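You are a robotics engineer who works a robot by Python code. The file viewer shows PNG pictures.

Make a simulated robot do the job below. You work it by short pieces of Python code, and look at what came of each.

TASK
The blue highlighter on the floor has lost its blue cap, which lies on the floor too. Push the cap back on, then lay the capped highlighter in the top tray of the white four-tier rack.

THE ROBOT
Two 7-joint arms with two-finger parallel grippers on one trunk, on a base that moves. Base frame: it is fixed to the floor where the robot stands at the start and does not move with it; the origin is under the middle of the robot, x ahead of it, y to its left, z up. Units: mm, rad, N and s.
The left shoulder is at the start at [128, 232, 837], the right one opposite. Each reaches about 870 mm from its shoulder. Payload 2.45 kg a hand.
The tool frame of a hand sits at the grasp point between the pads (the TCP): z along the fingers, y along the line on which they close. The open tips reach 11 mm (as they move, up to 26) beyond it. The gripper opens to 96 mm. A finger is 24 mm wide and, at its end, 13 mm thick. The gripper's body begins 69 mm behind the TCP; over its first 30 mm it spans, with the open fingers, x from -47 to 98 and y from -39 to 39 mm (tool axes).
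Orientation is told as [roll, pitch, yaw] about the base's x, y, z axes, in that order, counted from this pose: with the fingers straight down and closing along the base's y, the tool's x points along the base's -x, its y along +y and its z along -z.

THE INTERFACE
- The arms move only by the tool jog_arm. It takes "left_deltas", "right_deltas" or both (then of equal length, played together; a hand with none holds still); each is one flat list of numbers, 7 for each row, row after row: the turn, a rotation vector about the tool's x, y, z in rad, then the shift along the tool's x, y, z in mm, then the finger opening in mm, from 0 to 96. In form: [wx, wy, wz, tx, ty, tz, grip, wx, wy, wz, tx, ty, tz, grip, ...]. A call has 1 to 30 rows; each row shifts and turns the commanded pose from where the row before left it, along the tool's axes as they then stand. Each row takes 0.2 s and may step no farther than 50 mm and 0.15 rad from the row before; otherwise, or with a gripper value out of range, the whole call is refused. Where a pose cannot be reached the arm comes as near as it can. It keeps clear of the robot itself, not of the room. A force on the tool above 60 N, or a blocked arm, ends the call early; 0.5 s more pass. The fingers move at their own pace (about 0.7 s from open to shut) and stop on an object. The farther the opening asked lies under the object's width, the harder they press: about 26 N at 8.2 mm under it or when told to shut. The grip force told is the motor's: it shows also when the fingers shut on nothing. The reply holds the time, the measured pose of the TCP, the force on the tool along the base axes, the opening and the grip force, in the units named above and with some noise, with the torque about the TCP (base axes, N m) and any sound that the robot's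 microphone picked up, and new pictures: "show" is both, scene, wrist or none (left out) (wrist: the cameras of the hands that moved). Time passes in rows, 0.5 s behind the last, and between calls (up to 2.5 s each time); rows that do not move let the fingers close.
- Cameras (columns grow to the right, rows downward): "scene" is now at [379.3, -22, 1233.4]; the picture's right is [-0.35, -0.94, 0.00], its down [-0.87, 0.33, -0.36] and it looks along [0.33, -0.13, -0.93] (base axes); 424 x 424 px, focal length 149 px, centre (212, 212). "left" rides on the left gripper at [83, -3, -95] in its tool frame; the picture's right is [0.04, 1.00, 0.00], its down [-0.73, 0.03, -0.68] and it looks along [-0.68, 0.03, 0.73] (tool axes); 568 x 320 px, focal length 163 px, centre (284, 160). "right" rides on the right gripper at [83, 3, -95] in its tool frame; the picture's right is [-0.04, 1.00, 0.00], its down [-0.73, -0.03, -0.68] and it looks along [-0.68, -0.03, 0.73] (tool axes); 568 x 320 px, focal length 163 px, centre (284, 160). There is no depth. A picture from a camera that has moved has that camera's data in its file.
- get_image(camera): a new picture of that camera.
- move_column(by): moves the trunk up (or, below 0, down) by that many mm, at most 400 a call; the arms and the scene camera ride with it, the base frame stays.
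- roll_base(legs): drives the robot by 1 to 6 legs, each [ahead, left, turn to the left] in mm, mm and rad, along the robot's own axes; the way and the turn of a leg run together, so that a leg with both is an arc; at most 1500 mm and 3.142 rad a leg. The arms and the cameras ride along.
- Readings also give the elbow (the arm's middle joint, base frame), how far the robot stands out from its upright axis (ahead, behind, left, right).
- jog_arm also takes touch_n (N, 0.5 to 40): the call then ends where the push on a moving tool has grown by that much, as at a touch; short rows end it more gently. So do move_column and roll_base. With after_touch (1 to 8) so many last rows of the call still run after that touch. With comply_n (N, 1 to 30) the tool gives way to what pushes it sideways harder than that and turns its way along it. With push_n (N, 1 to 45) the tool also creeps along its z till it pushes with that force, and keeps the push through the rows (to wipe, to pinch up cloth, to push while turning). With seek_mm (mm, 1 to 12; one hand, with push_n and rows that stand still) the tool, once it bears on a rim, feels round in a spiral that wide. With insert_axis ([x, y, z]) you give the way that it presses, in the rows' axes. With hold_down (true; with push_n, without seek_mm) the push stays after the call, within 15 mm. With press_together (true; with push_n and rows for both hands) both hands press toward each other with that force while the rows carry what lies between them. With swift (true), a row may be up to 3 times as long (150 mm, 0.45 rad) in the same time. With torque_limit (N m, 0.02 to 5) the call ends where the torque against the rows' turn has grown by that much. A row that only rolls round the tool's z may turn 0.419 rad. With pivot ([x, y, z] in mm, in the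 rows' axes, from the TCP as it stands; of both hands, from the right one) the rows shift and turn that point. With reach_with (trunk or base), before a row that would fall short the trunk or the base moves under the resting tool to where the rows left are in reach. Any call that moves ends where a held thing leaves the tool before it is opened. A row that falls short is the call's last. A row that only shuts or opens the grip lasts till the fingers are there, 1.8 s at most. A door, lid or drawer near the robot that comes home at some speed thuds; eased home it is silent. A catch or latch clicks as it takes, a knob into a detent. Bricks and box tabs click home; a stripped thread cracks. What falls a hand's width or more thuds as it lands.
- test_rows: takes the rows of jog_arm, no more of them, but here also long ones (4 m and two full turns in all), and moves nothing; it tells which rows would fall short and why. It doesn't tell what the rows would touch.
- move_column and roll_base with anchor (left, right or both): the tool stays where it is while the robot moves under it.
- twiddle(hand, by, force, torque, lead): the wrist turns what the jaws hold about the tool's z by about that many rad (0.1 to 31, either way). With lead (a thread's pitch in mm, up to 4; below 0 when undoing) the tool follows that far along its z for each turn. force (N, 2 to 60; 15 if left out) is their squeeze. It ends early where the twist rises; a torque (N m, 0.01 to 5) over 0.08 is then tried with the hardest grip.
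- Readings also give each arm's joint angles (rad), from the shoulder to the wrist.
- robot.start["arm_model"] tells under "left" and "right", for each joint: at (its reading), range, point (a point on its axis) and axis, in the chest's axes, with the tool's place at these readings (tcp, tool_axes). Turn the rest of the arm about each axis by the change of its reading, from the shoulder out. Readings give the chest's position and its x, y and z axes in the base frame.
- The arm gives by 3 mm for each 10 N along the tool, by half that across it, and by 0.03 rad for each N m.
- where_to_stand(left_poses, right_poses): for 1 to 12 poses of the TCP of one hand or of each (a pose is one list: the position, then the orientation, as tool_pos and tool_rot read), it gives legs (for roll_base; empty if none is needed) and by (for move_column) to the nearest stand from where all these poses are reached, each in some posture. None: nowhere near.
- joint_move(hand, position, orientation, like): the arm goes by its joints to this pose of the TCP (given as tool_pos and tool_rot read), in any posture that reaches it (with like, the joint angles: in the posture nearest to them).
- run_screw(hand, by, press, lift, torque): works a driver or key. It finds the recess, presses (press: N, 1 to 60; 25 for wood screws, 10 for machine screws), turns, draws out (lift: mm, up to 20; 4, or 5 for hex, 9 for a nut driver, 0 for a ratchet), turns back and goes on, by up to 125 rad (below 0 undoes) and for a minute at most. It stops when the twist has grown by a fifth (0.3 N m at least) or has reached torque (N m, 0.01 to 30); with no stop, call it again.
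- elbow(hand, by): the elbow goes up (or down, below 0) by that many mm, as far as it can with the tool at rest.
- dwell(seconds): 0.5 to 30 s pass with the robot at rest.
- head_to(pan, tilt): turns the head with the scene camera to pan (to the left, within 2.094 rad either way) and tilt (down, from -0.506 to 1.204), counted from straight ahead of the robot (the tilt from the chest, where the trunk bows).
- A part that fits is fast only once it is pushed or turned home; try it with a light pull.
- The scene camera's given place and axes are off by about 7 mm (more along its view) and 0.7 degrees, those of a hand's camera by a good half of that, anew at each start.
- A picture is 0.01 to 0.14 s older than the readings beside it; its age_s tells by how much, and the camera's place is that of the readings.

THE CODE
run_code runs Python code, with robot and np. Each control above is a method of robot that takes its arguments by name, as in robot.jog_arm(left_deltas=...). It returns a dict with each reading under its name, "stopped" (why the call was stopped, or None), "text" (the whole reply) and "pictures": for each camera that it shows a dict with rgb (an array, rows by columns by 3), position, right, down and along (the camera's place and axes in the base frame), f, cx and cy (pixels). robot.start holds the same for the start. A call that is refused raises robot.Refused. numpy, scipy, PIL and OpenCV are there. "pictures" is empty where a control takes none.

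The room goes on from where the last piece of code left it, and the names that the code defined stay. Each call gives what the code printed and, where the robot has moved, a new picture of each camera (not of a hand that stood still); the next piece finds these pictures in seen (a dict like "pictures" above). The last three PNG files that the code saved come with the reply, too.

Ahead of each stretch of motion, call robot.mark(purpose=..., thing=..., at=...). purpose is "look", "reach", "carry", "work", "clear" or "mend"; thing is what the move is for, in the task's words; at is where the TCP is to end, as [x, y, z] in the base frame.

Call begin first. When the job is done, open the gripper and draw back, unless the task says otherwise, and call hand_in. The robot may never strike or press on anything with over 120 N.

Request:
begin()

```text
The code runs in /workdir/runs/start0.
time_s: 0.0
left_tool_pos: [372.4, 89.6, 322.6]
left_tool_rot: [0.0, 0.001, 0.0]
left_wrist_force: [0.2, -0.3, -0.9]
left_moment: [-0.01, -0.02, 0.0]
left_gripper_width: 96.0
left_grip_force: 0.2
left_joint angles: [0.443, 0.183, -0.606, 1.979, 0.086, -1.777, 0.642]
left_elbow: [113.0, 274.8, 498.1]
right_tool_pos: [449.2, -255.5, 300.8]
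right_tool_rot: [0.0, 0.003, 0.002]
right_wrist_force: [-0.3, 0.0, -0.6]
right_moment: [0.0, 0.01, -0.02]
right_gripper_width: 95.9
right_grip_force: 0.0
right_joint angles: [0.55, 0.48, -0.384, 1.81, 0.438, -1.606, 0.447]
right_elbow: [152.5, -379.4, 524.9]
trunk travel left (down, up): [-14.0, 553.0]
robot x, y, heading: [1.8, -2.2, 0.005]
stands out: [499.0, 298.0, 346.0, 458.0]
chest position: [114.9, -1.4, 844.8]
chest axes: [[0.847, 0.0005, -0.5316], [0.0, 1.0, 0.001], [0.5316, -0.0009, 0.847]]
head pan, tilt: [-0.36, 1.201]
at 0 s; pictures: scene, right, left
```

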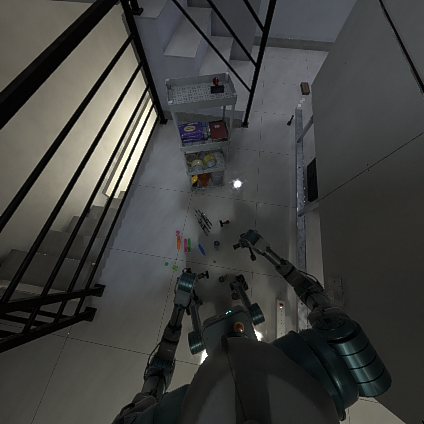

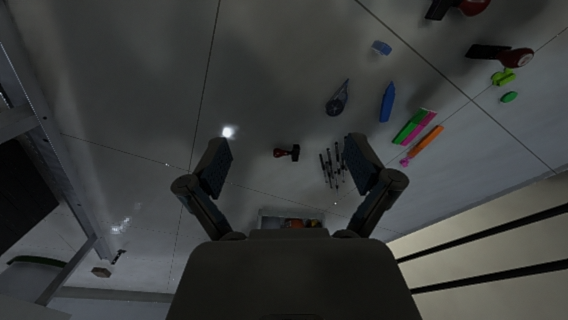

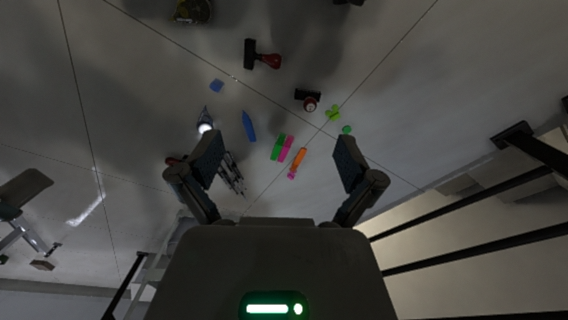

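```python
import numpy as np, cv2
from PIL import Image
print(robot.start.keys())
print(robot.start['arm_model'])
P=robot.start['pictures']
for k,v in P.items():
    print(k,{a:(b if a!='rgb' else b.shape) for a,b in v.items()})
def crop(p,box,s,name,gain=1.0,gamma=1.0):
    im=p['rgb'][box[1]:box[3],box[0]:box[2]].astype(float)/255
    im=np.clip(im*gain,0,1)**gamma
    im=cv2.resize((im*255).astype(np.uint8),None,fx=s,fy=s,interpolation=cv2.INTER_CUBIC)
    Image.fromarray(im).save(name)
crop(P['scene'],(150,190,270,310),8,'a.png',1.5,0.8)
crop(P['left'],(160,20,380,200),5,'b.png',1.5,0.8)
crop(P['scene'],(140,60,270,200),7,'c.png',1.5,0.8)
```

```text
dict_keys(['stopped', 'text', 'time_s', 'left_tool_pos', 'left_tool_rot', 'left_wrist_force', 'left_moment', 'left_gripper_width', 'left_grip_force', 'left_joint angles', 'left_elbow', 'right_tool_pos', 'right_tool_rot', 'right_wrist_force', 'right_moment', 'right_gripper_width', 'right_grip_force', 'right_joint angles', 'right_elbow', 'trunk travel left (down, up)', 'robot x, y, heading', 'stands out', 'chest position', 'chest axes', 'head pan, tilt', 'pictures', 'arm_model'])
{'left': {'at': [0.44296, 0.18361, -0.6065, 1.97885, 0.08482, -1.77709, 0.64298], 'range': [[-1.15192, 2.96706], [-0.40143, 2.56563], [-2.56563, 2.56563], [0.03491, 2.51327], [-2.86234, 2.86234], [-2.00713, 2.00713], [-3.00197, 3.00197]], 'point': [[15.4, 162.3, -0.9], [15.4, 233.2, -0.9], [59.3, 251.9, -92.2], [185.6, 278.5, -297.1], [262.9, 217.3, -258.6], [381.8, 91.0, -130.9], [411.2, 90.9, -177.3]], 'axis': [[-0.0005, -1.0, 0.0009], [0.9012, -0.0001, 0.4333], [-0.4261, -0.1815, 0.8863], [-0.4491, -0.808, -0.3814], [-0.5518, 0.5866, -0.5928], [-0.507, -0.8003, -0.32], [-0.5351, 0.0013, 0.8448]], 'slides': [False, False, False, False, False, False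, False], 'tcp': [492.3, 90.7, -305.4], 'tool_axes': [[-0.8448, 0.0, -0.5351], [0.0006, 1.0, -0.0011], [0.5351, -0.0013, -0.8448]]}, 'right': {'at': [0.55065, 0.47997, -0.38327, 1.81043, 0.43878, -1.6057, 0.44698], 'range': [[-1.15192, 2.96706], [-0.40143, 2.56563], [-2.56563, 2.56563], [0.03491, 2.51327], [-2.86234, 2.86234], [-2.00713, 2.00713], [-3.00197, 3.00197]], 'point': [[15.2, -160.6, -0.6], [15.2, -231.5, -0.5], [63.4, -279.2, -78.1], [202.5, -380.2, -248.6], [298.0, -347.7, -216.5], [458.0, -254.7, -106.4], [487.5, -254.8, -152.8]], 'axis': [[-0.0005, -1.0, 0.0009], [-0.8495, 0.0, -0.5277], [0.4678, -0.4626, -0.7531], [0.0913, -0.8222, 0.5618], [0.743, 0.4319, 0.5114], [0.3643, -0.9018, 0.2323], [0.5352, -0.0013, -0.8447]], 'slides': [False, False, False, False, False, False, False], 'tcp': [568.6, -255.0, -280.9], 'tool_axes': [[-0.8447, 0.0002, -0.5352], [0.0009, 1.0, -0.001], [0.5352, -0.0013, -0.8447]]}}
scene {'position': array([ 379.3,  -22. , 1233.4]), 'right': array([-3.524e-01, -9.359e-01,  9.000e-04]), 'down': array([-0.8741,  0.3288, -0.3575]), 'along': array([ 0.3343, -0.1267, -0.9339]), 'f': 149.4, 'cx': 212.0, 'cy': 212.0, 'age_s': 0.025, 'rgb': (424, 424, 3)}
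right {'position': array([ 366.4, -252.1,  396.5]), 'right': array([ 4.150e-02,  9.991e-01, -2.000e-04]), 'down': array([ 0.7344, -0.0305,  0.6781]), 'along': array([ 0.6774, -0.0282, -0.735 ]), 'f': 162.9, 'cx': 284.0, 'cy': 160.0, 'age_s': 0.031, 'rgb': (320, 568, 3)}
left {'position': array([289. ,  87.2, 416.7]), 'right': array([-0.0403,  0.9992,  0.0029]), 'down': array([0.7339, 0.0276, 0.6787]), 'along': array([ 0.6781,  0.0295, -0.7343]), 'f': 162.9, 'cx': 284.0, 'cy': 160.0, 'age_s': 0.049, 'rgb': (320, 568, 3)}
at 0 s; pictures: a.png, b.png, c.png
```

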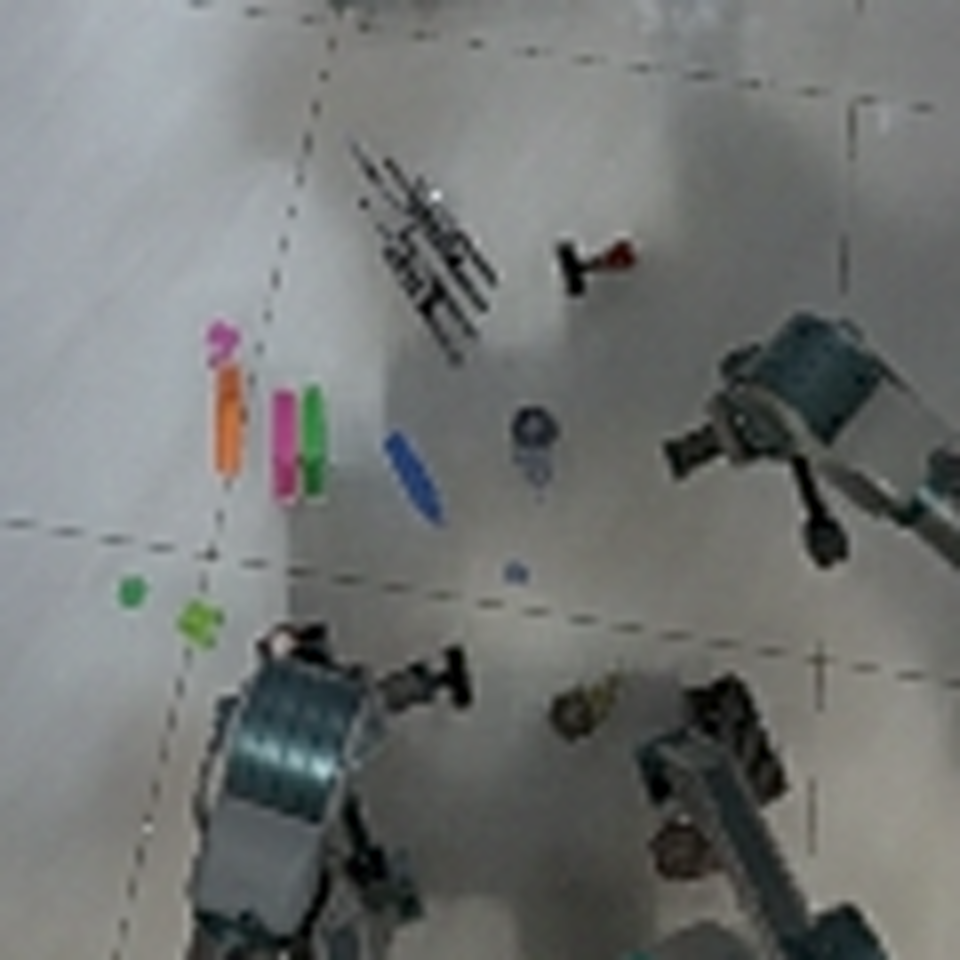

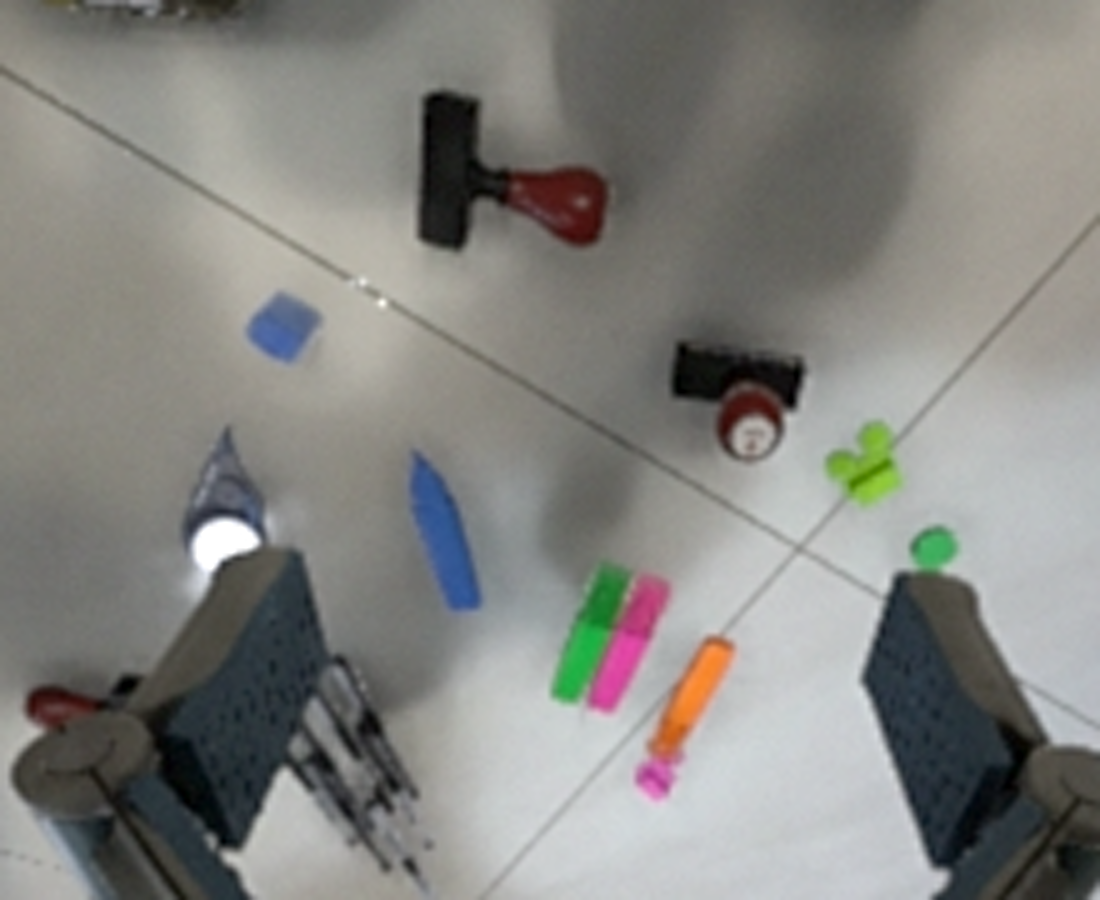

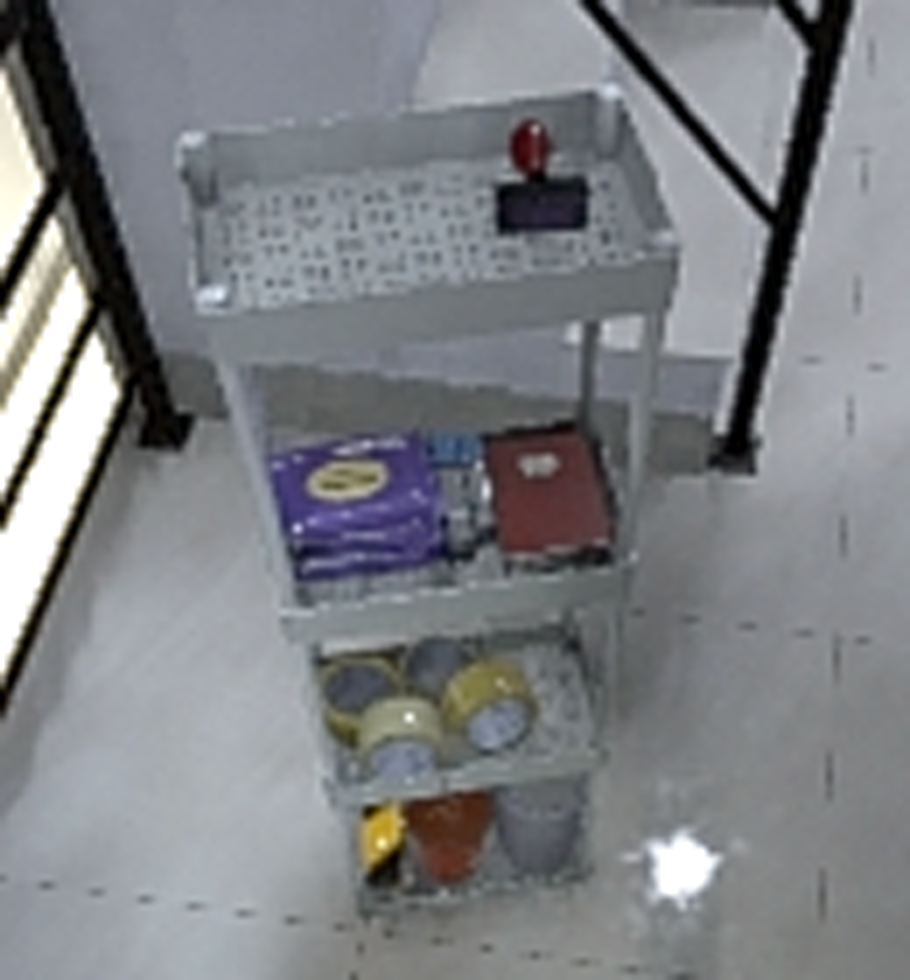

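```python
def ray(p,u,v):
    d=p['along']+p['right']*(u-p['cx'])/p['f']+p['down']*(v-p['cy'])/p['f']
    return np.array(p['position'],float),d/np.linalg.norm(d)
def onz(p,u,v,z=0):
    o,d=ray(p,u,v); return o+d*(z-o[2])/d[2]
def proj(p,X):
    d=np.array(X,float)-p['position']; z=d@p['along']
    return np.array([p['cx']+p['f']*(d@p['right'])/z,p['cy']+p['f']*(d@p['down'])/z])
def tri(obs):
    A=np.zeros((3,3));b=np.zeros(3)
    for p,u,v in obs:
        o,d=ray(p,u,v);M=np.eye(3)-np.outer(d,d);A+=M;b+=M@o
    X=np.linalg.solve(A,b)
    return X,[np.round(proj(p,X)-[u,v],1) for p,u,v in obs]
np.set_printoptions(precision=3,suppress=True,linewidth=150)
def avg(cam,n=8):
    ps=[robot.get_image(camera=cam) for i in range(n)]
    ps=[q['pictures'][cam] if 'pictures' in q else q for q in ps]
    p=dict(ps[-1]); p['rgb']=np.mean([q['rgb'].astype(float) for q in ps],0)
    for k in ['position','right','down','along']: p[k]=np.mean([q[k] for q in ps],0)
    return p
L0=avg('left');R0=avg('right');S0=avg('scene')
crop(L0,(195,65,275,155),12,'a.png',1.6,0.9)
crop(R0,(340,30,420,135),10,'b.png',2,0.9)
crop(S0,(190,232,225,272),24,'c.png',1.6,0.9)
```

```text
at 0 s; pictures: a.png, b.png, c.png
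```

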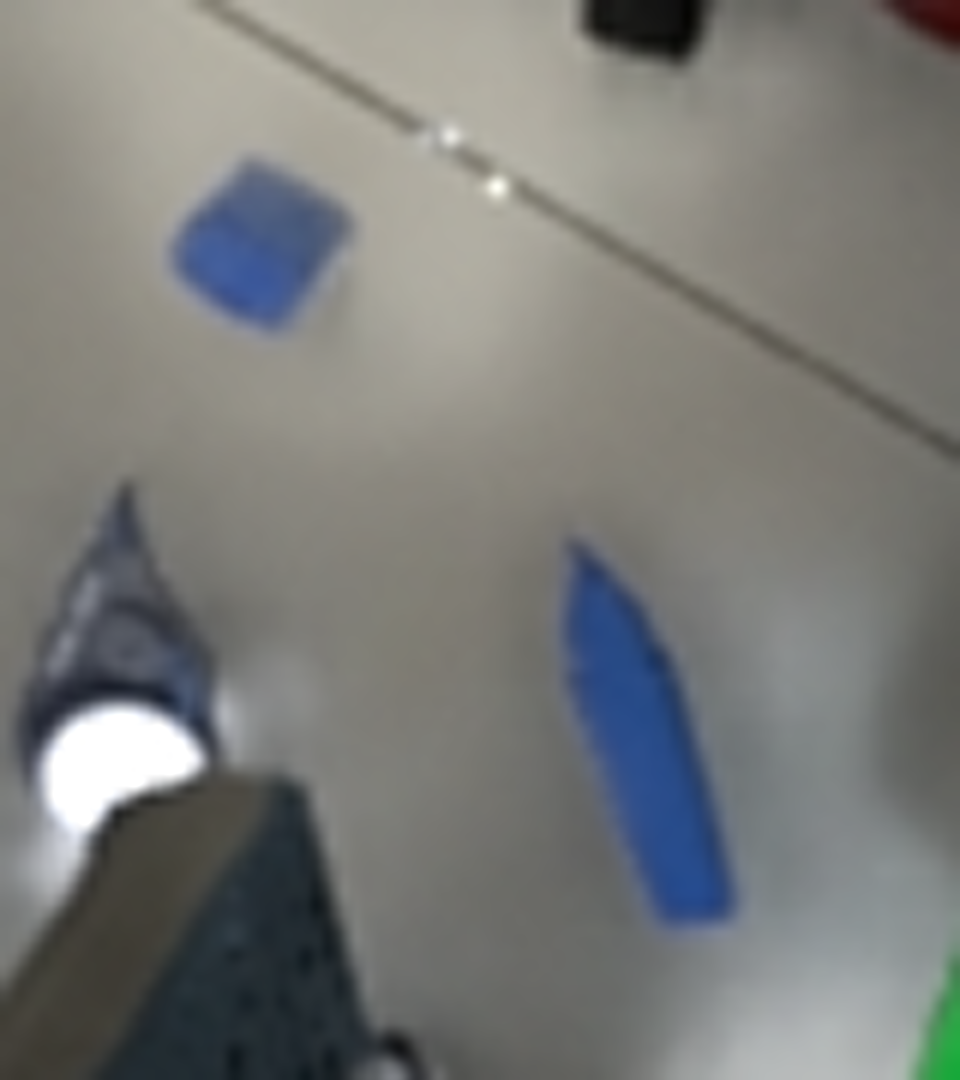

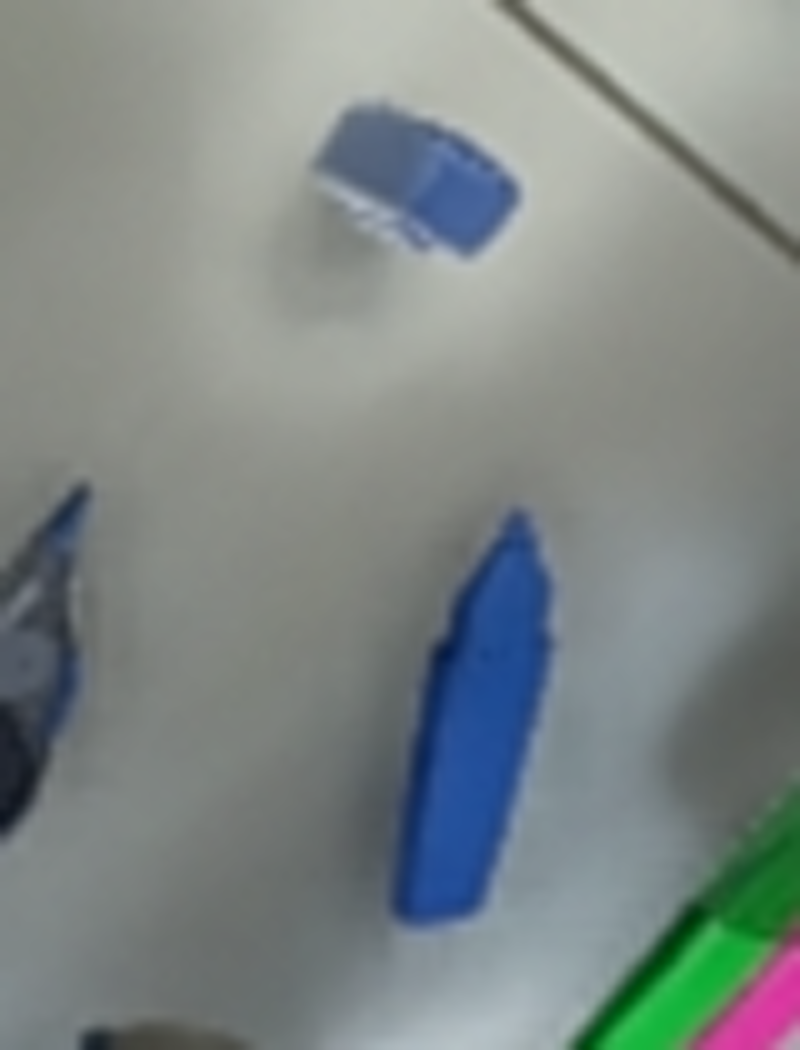

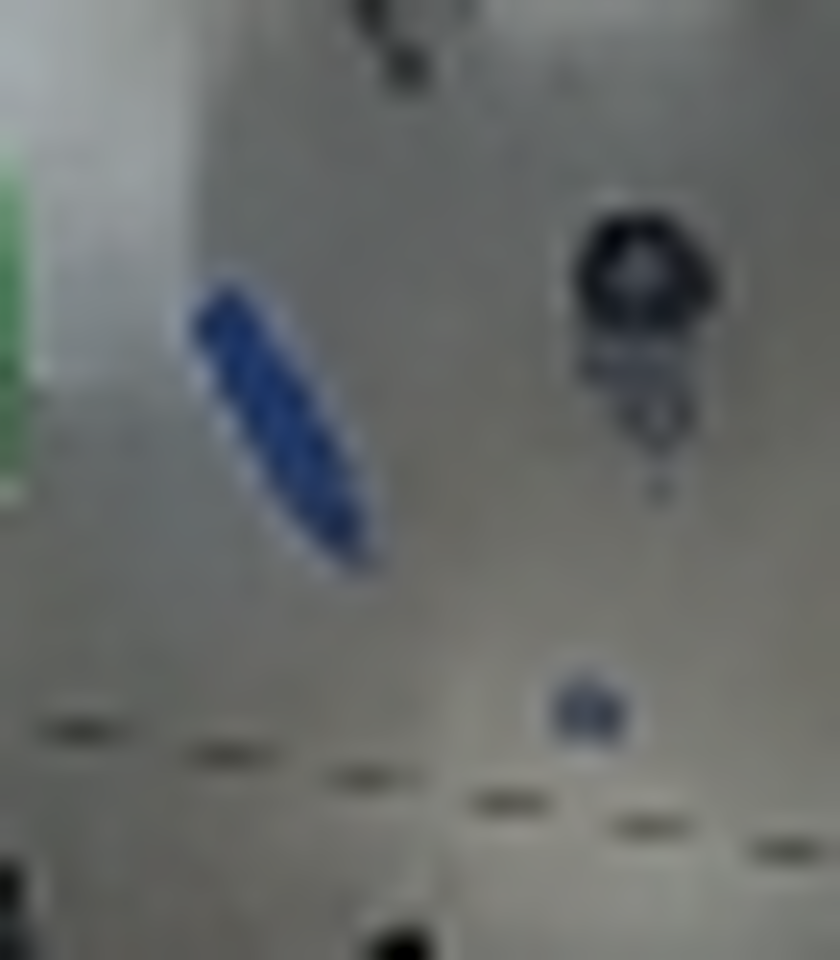

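```python
l=lambda x,y:(L0,195+x/12,65+y/12)
r=lambda x,y:(R0,340+x/10,30+y/10)
s=lambda x,y:(S0,190+x/24,232+y/24)
print('tip',tri([l(575,540),r(520,510)]),tri([l(575,540),r(520,510),s(365,575)]))
print('tail',tri([l(697,922),r(445,920)]),tri([l(697,922),r(445,920),s(208,300)]))
print('shoulder',tri([l(615,670),r(500,650)]))
print('captop',tri([l(238,272),r(468,200)]),tri([l(238,272),r(468,200),s(590,712)]))
for z in (0,):
    print([onz(*l(*q),z) for q in [(250,160),(352,220)]],[onz(*r(*q),z) for q in [(312,172),(365,100)]])
def top(p,x0,x1,y0,y1,z,res,gain=1.6):
    xs=np.arange(x1,x0,-res);ys=np.arange(y1,y0,-res)
    X,Y=np.meshgrid(xs,ys,indexing='ij')
    D=np.stack([X,Y,np.full_like(X,z)],-1)-p['position']
    Z=D@p['along'];U=p['cx']+p['f']*(D@p['right'])/Z-.5;V=p['cy']+p['f']*(D@p['down'])/Z-.5
    return np.clip(cv2.remap(p['rgb'].astype(np.float32),U.astype(np.float32),V.astype(np.float32),cv2.INTER_CUBIC)*gain,0,255).astype(np.uint8)
def grid(im,x0,x1,y0,y1,res,step):
    im=im.copy()
    for x in range(int(np.ceil(x0/step)*step),int(x1)+1,step):
        v=int((x1-x)/res);cv2.line(im,(0,v),(im.shape[1],v),(255,255,0),1);cv2.putText(im,str(x),(2,v-2),0,0.45,(255,0,0),1)
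    for y in range(int(np.ceil(y0/step)*step),int(y1)+1,step):
        u=int((y1-y)/res);cv2.line(im,(u,0),(u,im.shape[0]),(255,255,0),1);cv2.putText(im,str(y),(u+2,12),0,0.45,(255,0,0),1)
    return im
b=(-400.,1500.,-1100.,900.)
Image.fromarray(grid(top(S0,*b,0,2),*b,2,200)).save('a.png')
b=(280.,800.,-300.,300.)
Image.fromarray(grid(top(L0,*b,8,.6),*b,.6,100)).save('b.png')
Image.fromarray(grid(top(R0,*b,8,.6,2),*b,.6,100)).save('c.png')
```

```text
tip (array([493.202, -13.627,   4.388]), [array([0.1, 0.7]), array([ 0. , -0.8])]) (array([491.813, -11.259,   4.638]), [array([0.9, 0.2]), array([ 1.4, -1.5]), array([ 0.4, -0.5])])
tail (array([594.94 ,   5.157,   9.056]), [array([0.1, 0.6]), array([-0.1, -0.7])]) (array([593.75 ,   7.712,   9.199]), [array([0.9, 0.3]), array([ 1.1, -1.1]), array([ 0.4, -0.4])])
shoulder (array([523.621,  -7.737,   7.706]), [array([0.1, 0.6]), array([-0. , -0.8])])
captop (array([427.641, -63.123,  33.305]), [array([0.3, 1. ]), array([ 0.1, -1.3])]) (array([425.53 , -62.059,  34.61 ]), [array([0.4, 0.2]), array([ 1.4, -2.6]), array([ 0.1, -0.5])])
[array([415.679, -68.693,   0.   ]), array([426.267, -50.862,   0.   ])] [array([429.292, -78.401,   0.   ]), array([417.774, -71.747,   0.   ])]
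at 0 s; pictures: a.png, b.png, c.png
```

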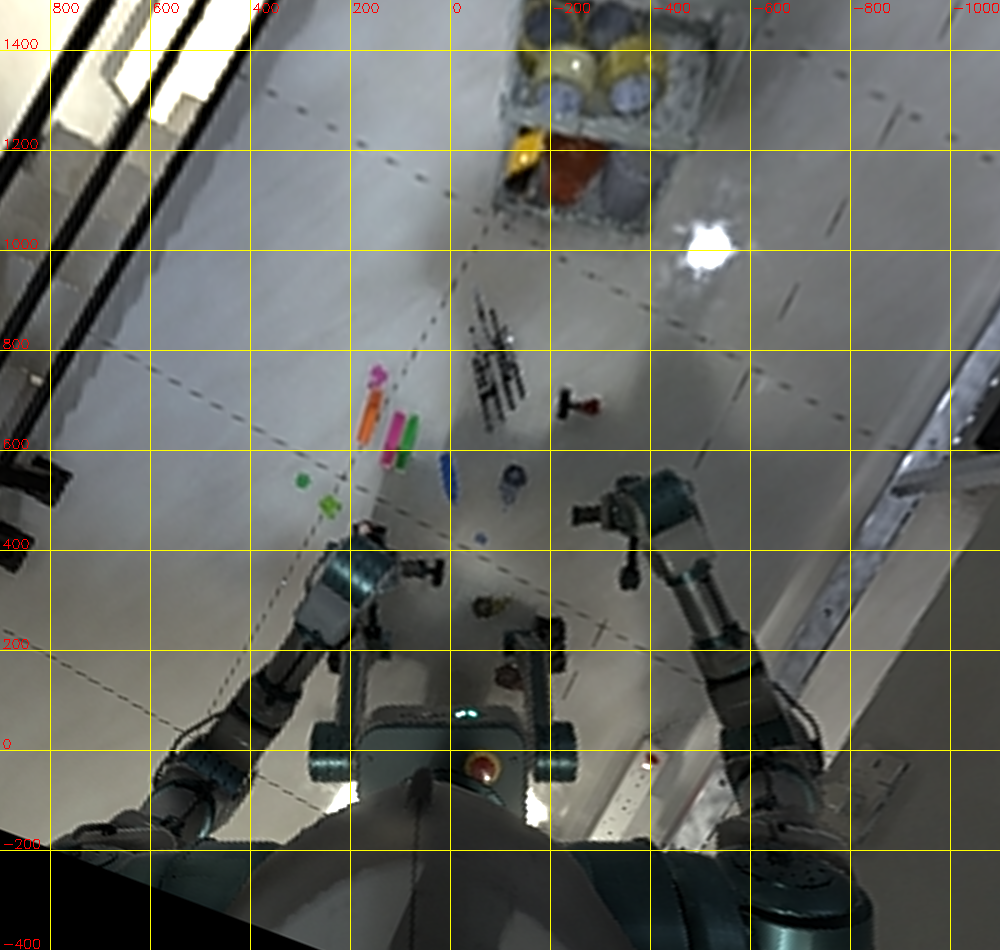

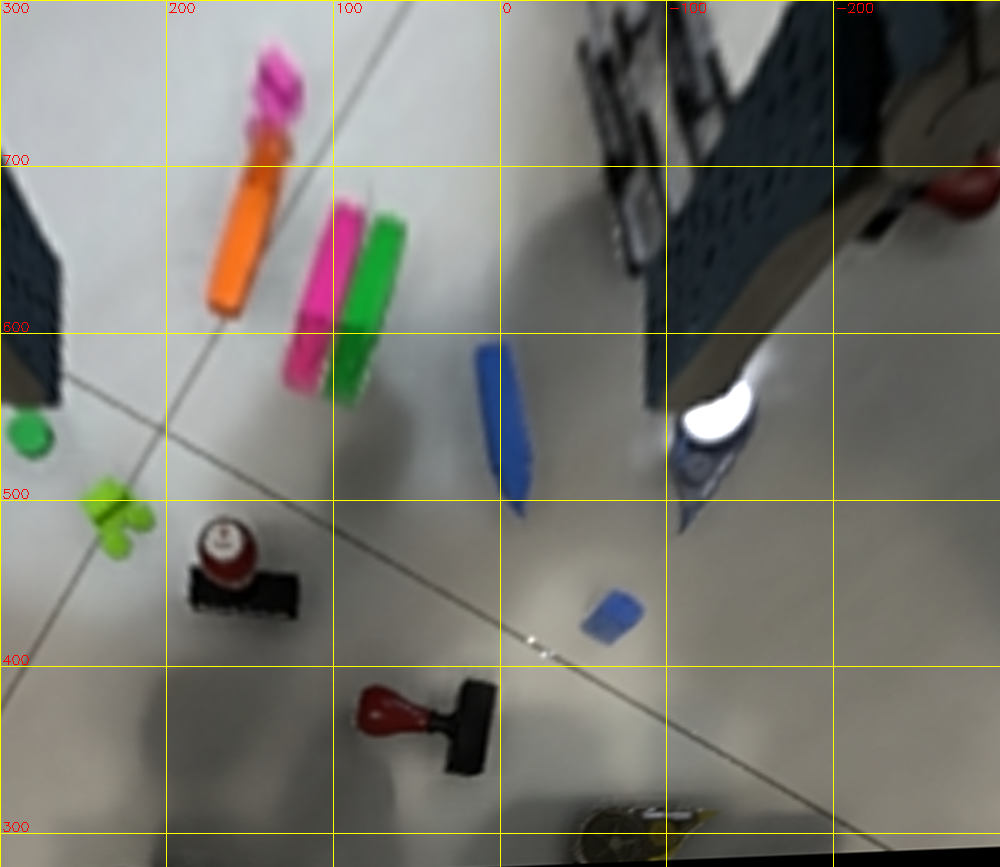

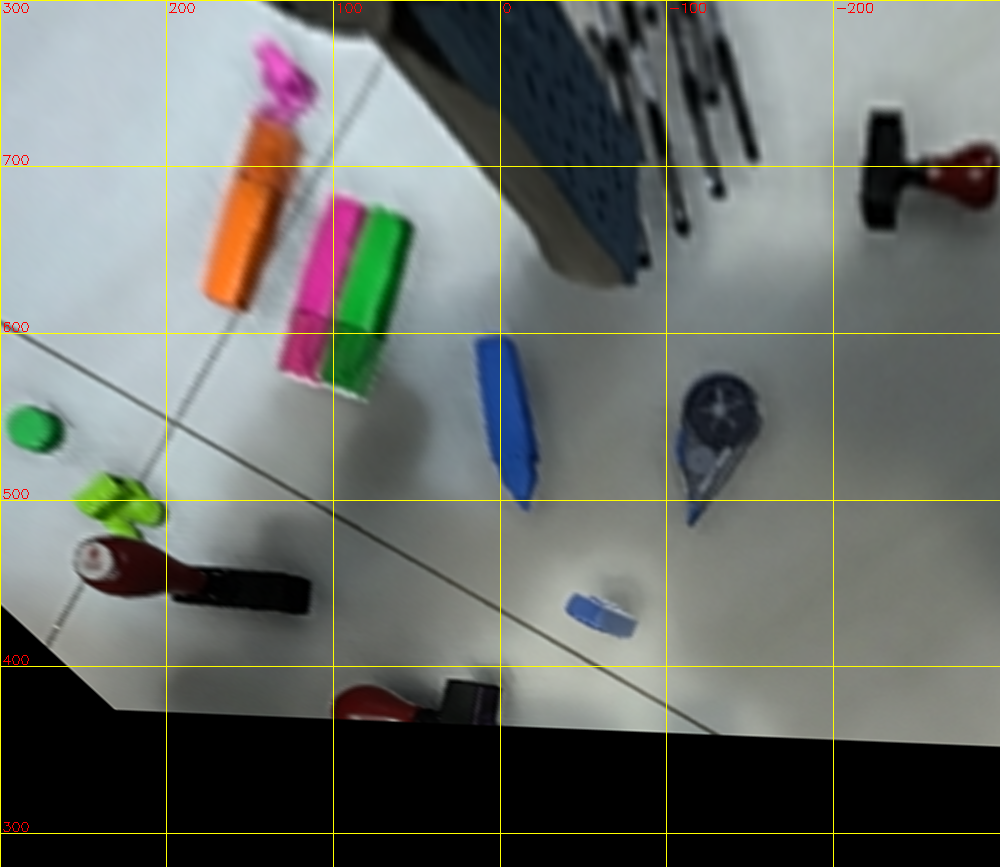

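```python
c=lambda x,y:(S0,140+x/7,60+y/7)
for n,q in dict(FL=(212,297),FR=(662,238),BL=(190,142),BR=(608,93)).items():
    print(n,[onz(*c(*q),z).round() for z in (750,800,850,900)])
for n,q in dict(FL=(365,915),FR=(585,880)).items():
    print(n,[onz(*c(*q),z).round() for z in (0,50,100)])
crop(S0,(170,255,300,385),7,'a.png',2.2,0.8)
crop(L0,(100,0,400,60),4,'b.png',2.2,0.8)
crop(L0,(80,190,220,320),7,'c.png',2.2,0.8)
```

```text
FL [array([1152.,  -99.,  750.]), array([1072.,  -91.,  800.]), array([992., -83., 850.]), array([912., -75., 900.])]
FR [array([1100., -414.,  750.]), array([1026., -373.,  800.]), array([ 951., -333.,  850.]), array([ 877., -292.,  900.])]
BL [array([1325., -128.,  750.]), array([1227., -117.,  800.]), array([1129., -106.,  850.]), array([1031.,  -95.,  900.])]
BR [array([1271., -444.,  750.]), array([1179., -400.,  800.]), array([1087., -356.,  850.]), array([ 995., -313.,  900.])]
FL [array([1086.,  -91.,    0.]), array([1057.,  -88.,   50.]), array([1028.,  -85.,  100.])]
FR [array([1032., -386.,    0.]), array([1005., -371.,   50.]), array([ 979., -357.,  100.])]
at 0 s; pictures: a.png, b.png, c.png
```

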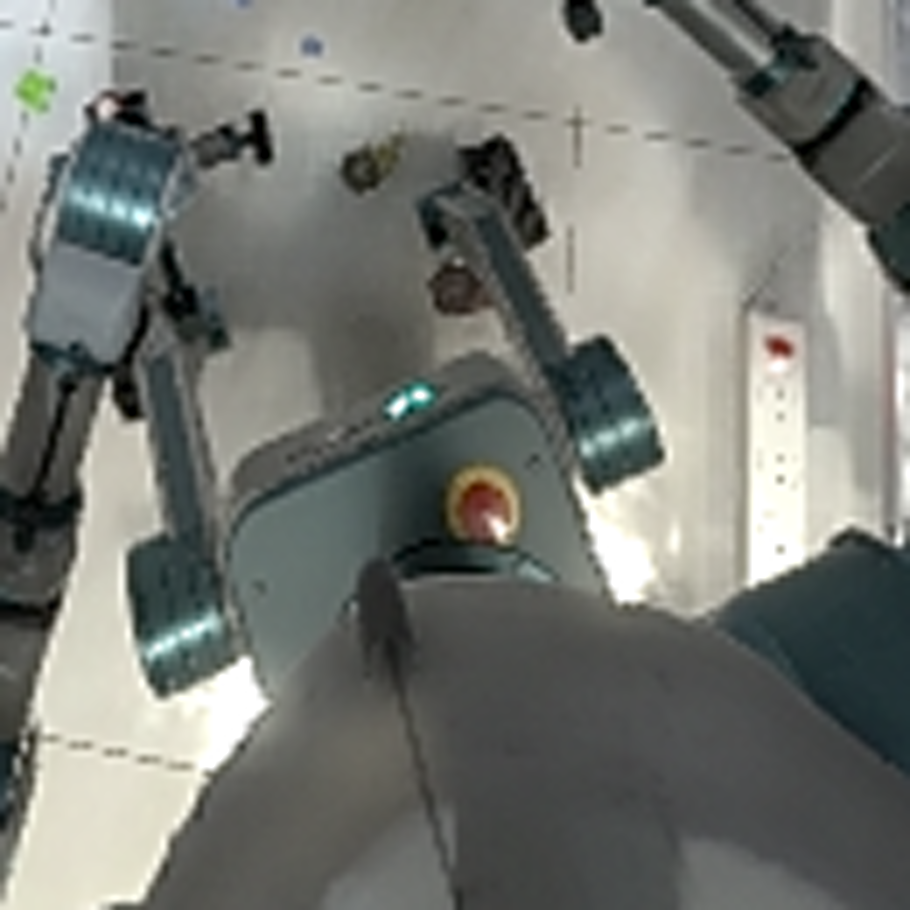

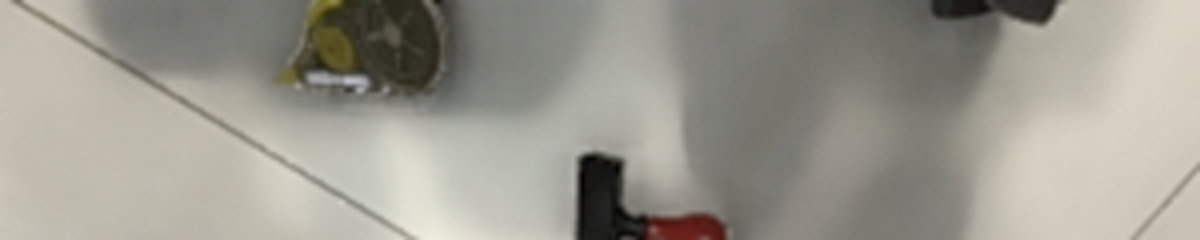

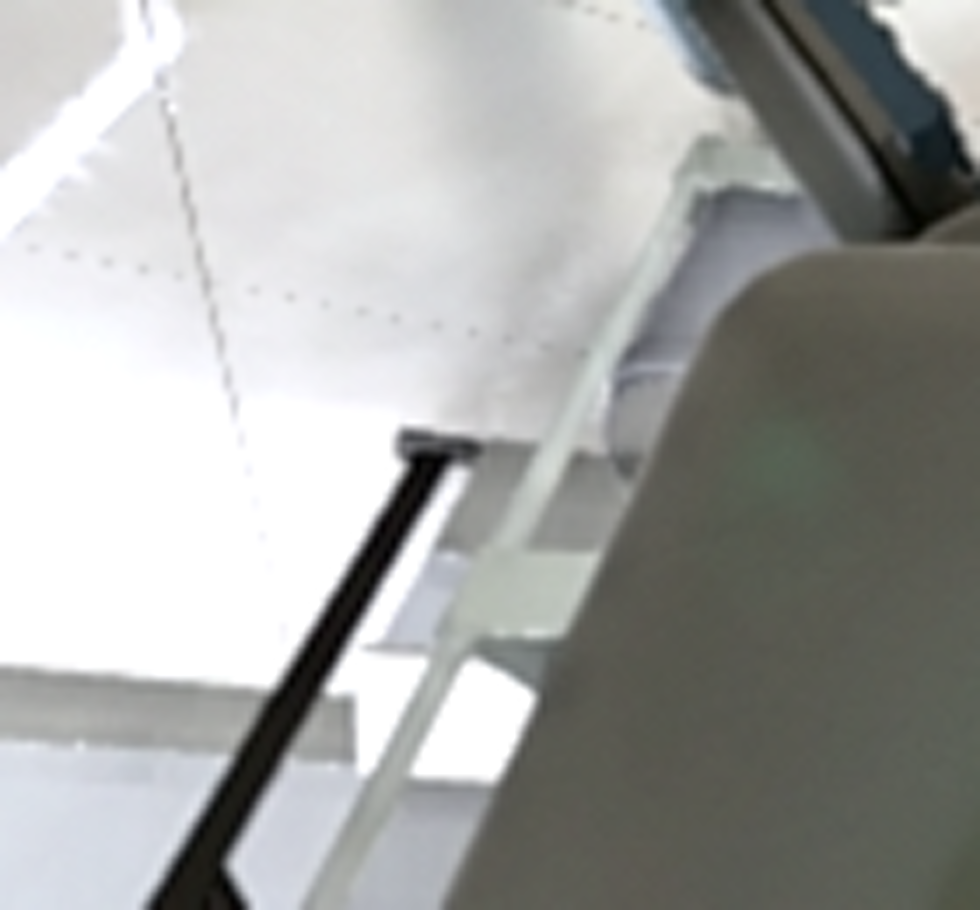

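```python
from scipy.spatial.transform import Rotation as Ro, Slerp
RZ=np.diag([-1.,1,-1])
def Rof(rpy): return Ro.from_euler('xyz',rpy).as_matrix()@RZ
def rpyof(R): return Ro.from_matrix(R@RZ).as_euler('xyz')
D=np.radians
last=robot.start
def meas(h,r=None):
    r=r or last
    return np.array(r[h+'_tool_pos'],float),Rof(r[h+'_tool_rot'])
cmd={h:[*meas(h),96.] for h in ('left','right')}
def path(h,wps,n=None,v=38.,w=0.12,ease=True,start=None):
    # wps: list of (pos,R,grip); smooth corner-rounded path, eased in and out
    p0,R0_,g0=start or cmd[h]
    ps=[np.array(p0,float)]+[np.array(a[0],float) for a in wps];Rs=[R0_]+[a[1] for a in wps];gs=[g0]+[a[2] for a in wps]
    seg=[max(np.linalg.norm(ps[i+1]-ps[i])/v,Ro.from_matrix(Rs[i].T@Rs[i+1]).magnitude()/w,1e-3) for i in range(len(wps))]
    T=np.r_[0,np.cumsum(seg)]
    if n is None: n=max(2,int(np.ceil(T[-1]))+(1 if ease else 0))
    sp=np.ones(n)
    if ease and n>2: sp[0]=sp[-1]=.5
    ts=np.cumsum(sp)/sp.sum()*T[-1]; ts[-1]=T[-1]
    sl=Slerp(T,Ro.from_matrix(np.array(Rs)))
    pts=np.array([[np.interp(t,T,[p[k] for p in ps]) for k in range(3)] for t in np.r_[0,ts]])
    if len(wps)>1:
        pts[1:-1]=.25*pts[:-2]+.5*pts[1:-1]+.25*pts[2:]
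    return [(pts[i+1],sl(t).as_matrix(),float(np.interp(t,T,gs))) for i,t in enumerate(ts)]
def rows(h,pl,start=None):
    p,R,g=start or cmd[h];out=[]
    for q,Q,gg in pl:
        out+=list(Ro.from_matrix(R.T@Q).as_rotvec())+list(R.T@(q-p))+[gg];p,R=q,Q
    return [float(x) for x in out]
def brief(r,hs=('left','right')):
    print('t',r['time_s'],'stopped:',r['stopped'])
    for h in hs: print(h,r[h+'_tool_pos'],r[h+'_tool_rot'],'F',r[h+'_wrist_force'],'M',r[h+'_moment'],'w',r[h+'_gripper_width'],r[h+'_grip_force'],'q',r[h+'_joint angles'],'elb',r[h+'_elbow'])
    for k in r:
        if k not in robot.start: print(k,r[k])
def go(left=None,right=None,**kw):
    global last
    a={}
    if left: a['left_deltas']=rows('left',left)
    if right: a['right_deltas']=rows('right',right)
    r=robot.jog_arm(**a,**kw);last=r
    for h,pl in (('left',left),('right',right)):
        if pl:
            cmd[h]=list(pl[-1]) if not r['stopped'] else [*meas(h),pl[-1][2]]
    brief(r);return r
def test(left=None,right=None):
    a={}
    if left: a['left_deltas']=rows('left',left)
    if right: a['right_deltas']=rows('right',right)
    print(robot.test_rows(**a)['text'])
RLg=Rof([0,0,D(-120)]);RRg=Rof([0,0,D(10.5)])
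test(left=[(np.array([427,-63,120.]),Rof([0,0,D(-60)]),50),(np.array([427,-63,120.]),RLg,50),(np.array([427,-63,40.]),RLg,50)])
test(left=path('left',[([427,-63,120],RLg,50)]))
test(right=[(np.array([560,-1,120.]),RRg,50),(np.array([560,-1,25.]),RRg,50)])
for pit in (0,-.3,-.5):
    print(robot.where_to_stand(right_poses=[[1100,-230,780,0,pit,0],[1100,-230,850,0,pit,0]])['text'])
```

```text
left hand would fall short: row 3 (row 3: joint 2 at its end (1 is at the shoulder); short by 75.0 mm and 0.0 rad; no clear posture reaches the last pose from here; it does with the base 318.0 mm ahead and -318.0 to the left; with reach_with the robot looks for a place from which the rows are in reach)
every row is in reach
right hand would fall short: row 1, 2 (row 1: the arm is stretched; short by 53.0 mm and 0.017 rad; no clear posture reaches the last pose from here; with reach_with the robot looks for a place from which the rows are in reach)
legs: [[525.0, 75.0, 0.0], [0.0, 0.0, 0.262]]
by: 0.0
legs: [[375.0, 75.0, 0.0], [0.0, 0.0, 0.524]]
by: 0.0
legs: [[450.0, -225.0, 0.0]]
by: 0.0
at 0 s; pictures: scene
```

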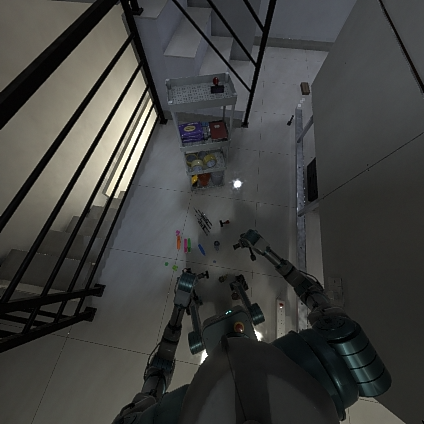

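```python
from scipy.optimize import least_squares
AM=robot.start['arm_model']
def fk(h,q,allp=False):
    m=AM[h];R=np.eye(3);t=np.zeros(3);pts=[]
    for i in range(7):
        a=np.array(m['axis'][i]);p=np.array(m['point'][i]);pts.append(R@p+t)
        Q=cv2.Rodrigues(a/np.linalg.norm(a)*(q[i]-m['at'][i]))[0]
        t=R@(p-Q@p)+t;R=R@Q
    out=(R@np.array(m['tcp'])+t,R@np.array(m['tool_axes']).T)
    return out+(np.array(pts),) if allp else out
def chest(r): return np.array(r['chest position']),np.array(r['chest axes']).T
C0=chest(robot.start)
def Rz(a): return Ro.from_euler('z',a).as_matrix()
def chest_at(x,y,th): return np.array([x,y,0])+Rz(th)@(C0[0]-[1.8,-2.2,0]),Rz(th)@C0[1]
def ik(h,p,R,C,q0=None,marg=.05):
    rg=np.array(AM[h]['range']);q0=np.array(AM[h]['at'] if q0 is None else q0)
    pc=C[1].T@(np.array(p)-C[0]);Rc=C[1].T@R
    def f(q):
        a,B=fk(h,q);return np.r_[a-pc,200*Ro.from_matrix(B.T@Rc).as_rotvec(),0.3*(q-q0)]
    s=least_squares(f,np.clip(q0,rg[:,0]+marg+1e-3,rg[:,1]-marg-1e-3),bounds=(rg[:,0]+marg,rg[:,1]-marg))
    return s.x,round(np.linalg.norm(s.fun[:6]),1)
pts=np.array(AM['right']['point']);print(np.linalg.norm(np.diff(pts,axis=0),axis=1),np.linalg.norm(pts[5]-AM['right']['tcp']))
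for q4 in (.035,.1,.2,.3,.4,.6):
    q=list(AM['right']['at']);q[3]=q4;pp=fk('right',q,True)[2];print(q4,np.linalg.norm(pp[5]-pp[1]))
for st in [(195,-140,D(30)),(200,-80,D(30)),(180,-30,D(20)),(150,0,0)]:
    C=chest_at(*st);print(st)
    print(' cap',ik('left',[427,-63,42],RLg,C))
    print(' body',ik('right',[555,-2,27],RRg,C))
    print(' rack',ik('right',[1110,-230,780],Rof([0,-.3,0]),C),ik('right',[1110,-230,850],Rof([0,-.5,0]),C)[1])
print(robot.where_to_stand(left_poses=[[427,-63,42,0,0,D(-120)]],right_poses=[[555,-2,27,0,0,D(10.5)]])['text'])
print(robot.where_to_stand(left_poses=[[427,-63,42,0,0,D(-120)]],right_poses=[[555,-2,27,0,0,D(10.5)],[1100,-230,780,0,-.4,0]])['text'])
```

```text
[ 70.9   103.055 242.116 105.863 215.339  54.984] 206.59791867296244
0.035 660.9584689034245
0.1 662.2115074340841
0.2 662.7755059932723
0.3 661.6855403855037
0.4 658.9443479943792
0.6 648.5399528218657
(195, -140, np.float64(0.5235987755982988))
 cap (array([ 0.691, -0.319, -1.189,  0.278,  0.017, -0.624, -1.423]), np.float64(0.0))
 body (array([ 0.882, -0.193, -0.726,  0.184,  0.144, -0.535,  0.961]), np.float64(12.0))
 rack (array([ 2.06 ,  0.56 , -0.346,  0.62 ,  0.377, -1.792,  0.19 ]), np.float64(0.0)) 0.0
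(200, -80, np.float64(0.5235987755982988))
 cap (array([ 0.687, -0.351, -1.571,  0.31 ,  0.21 , -0.633, -1.212]), np.float64(16.5))
 body (array([ 0.686, -0.056, -0.548,  0.531,  0.033, -0.671,  0.864]), np.float64(0.0))
 rack (array([ 2.011,  0.668, -0.31 ,  0.702,  0.409, -1.83 ,  0.123]), np.float64(0.0)) 0.0
(180, -30, np.float64(0.3490658503988659))
 cap (array([ 0.711, -0.351, -1.571,  0.336,  0.239, -0.64 , -1.056]), np.float64(26.2))
 body (array([ 0.778, -0.096, -0.601,  0.374,  0.083, -0.614,  0.704]), np.float64(0.0))
 rack (array([ 2.266,  0.427, -0.557,  0.184,  0.512, -1.499,  0.009]), np.float64(17.0)) 0.8
(150, 0, 0)
 cap (array([ 0.803, -0.351, -1.562,  0.204,  0.437, -0.578, -0.899]), np.float64(11.4))
 body (array([ 0.919, -0.249, -0.95 ,  0.184,  0.266, -0.54 ,  0.561]), np.float64(35.5))
 rack (array([ 2.211,  0.049, -0.599,  0.184,  0.578, -1.209,  0.059]), np.float64(87.7)) 70.7
legs: None
by: None
legs: None
by: None
at 0 s; pictures: scene
```

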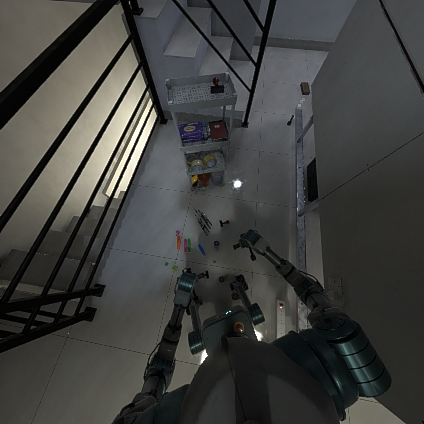

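```python
def T1(h,p,yaw,via=None):
    R=Rof([0,0,D(yaw)]) if np.isscalar(yaw) else yaw
    pl=path(h,[([p[0],p[1],130],R,45),(p,R,45)],v=45,w=.14,ease=False)
    t=robot.test_rows(**{h+'_deltas':rows(h,pl)})['text'];print(h,p,len(pl),t[:230])
for p in [(240,-50,42),(270,-30,42),(300,0,42),(330,20,42),(270,0,42),(240,0,42),(350,60,42)]:
    T1('left',p,-145)
for p in [(400,-120,27),(380,-70,27),(340,-60,27),(340,-110,27),(427,-63,42),(430,-230,27)]:
    T1('right',p,-20)
T1('left',(330,0,160),-145)
```

```text
left (240, -50, 42) 21 every row is in reach
left (270, -30, 42) 21 every row is in reach
left (300, 0, 42) 21 every row is in reach
left (330, 20, 42) 21 every row is in reach
left (270, 0, 42) 21 every row is in reach
left (240, 0, 42) 21 every row is in reach
left (350, 60, 42) 21 every row is in reach
right (400, -120, 27) 8 right hand would fall short: row 8 (row 8: the arm is stretched; short by 6.0 mm and 0.0 rad; no clear posture reaches the last pose from here; it does with the base 141.0 mm ahead and 141.0 to the left; with reach_with the robot 
right (380, -70, 27) 9 right hand would fall short: row 9 (row 9: the arm is stretched; short by 10.0 mm and 0.0 rad; no clear posture reaches the last pose from here; it does with the base 212.0 mm ahead and 212.0 to the left; with reach_with the robot
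right (340, -60, 27) 9 every row is in reach
right (340, -110, 27) 8 every row is in reach
right (427, -63, 42) 8 right hand would fall short: row 8 (row 8: the arm is stretched; short by 18.0 mm and 0.0 rad; no clear posture reaches the last pose from here; it does with the base 318.0 mm ahead and 318.0 to the left; with reach_with the robot
right (430, -230, 27) 7 right hand would fall short: row 7 (row 7: the arm is stretched; short by 10.0 mm and 0.0 rad; no clear posture reaches the last pose from here; with reach_with the robot looks for a place from which the rows are in reach)
left (330, 0, 160) 19 every row is in reach
at 0 s; pictures: scene
```

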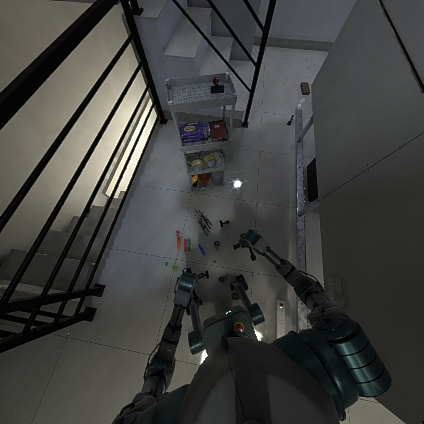

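```python
robot.mark(purpose='reach',thing='blue cap',at=[330,0,160])
r=go(left=path('left',[([330,0,160],Rof([0,0,D(-145)]),60)],w=.14))
print(r['chest position'],r['chest axes'],r['trunk travel left (down, up)'])
L1=avg('left');S1=avg('scene')
crop(L1,(0,0,568,320),3,'a.png',2.2,0.75)
crop(S1,(165,235,300,370),7,'b.png',2.2,0.8)
```

```text
t 5.1 stopped: None
left [328.4, 1.2, 159.5] [-0.004, 0.001, -2.525] F [-0.4, 0.5, -0.2] M [0.0, -0.02, 0.04] w 59.9 0.0 q [0.89, 0.204, -1.468, 1.326, 0.377, -1.187, -1.21] elb [242.3, 271.0, 516.9]
right [449.6, -255.8, 301.1] [0.002, 0.003, 0.002] F [0.1, 0.2, 0.2] M [0.03, -0.01, -0.03] w 95.9 0.1 q [0.552, 0.48, -0.382, 1.81, 0.44, -1.607, 0.447] elb [157.0, -381.9, 526.6]
left joints allow a turn about the tool's z of [2.443, -2.443]
[115.1, -1.6, 844.8] [[0.8469, 0.0007, -0.5318], [0.0, 1.0, 0.0013], [0.5318, -0.0011, 0.8469]] [-14.0, 553.0]
at 5 s; pictures: scene, left, a.png, b.png
```

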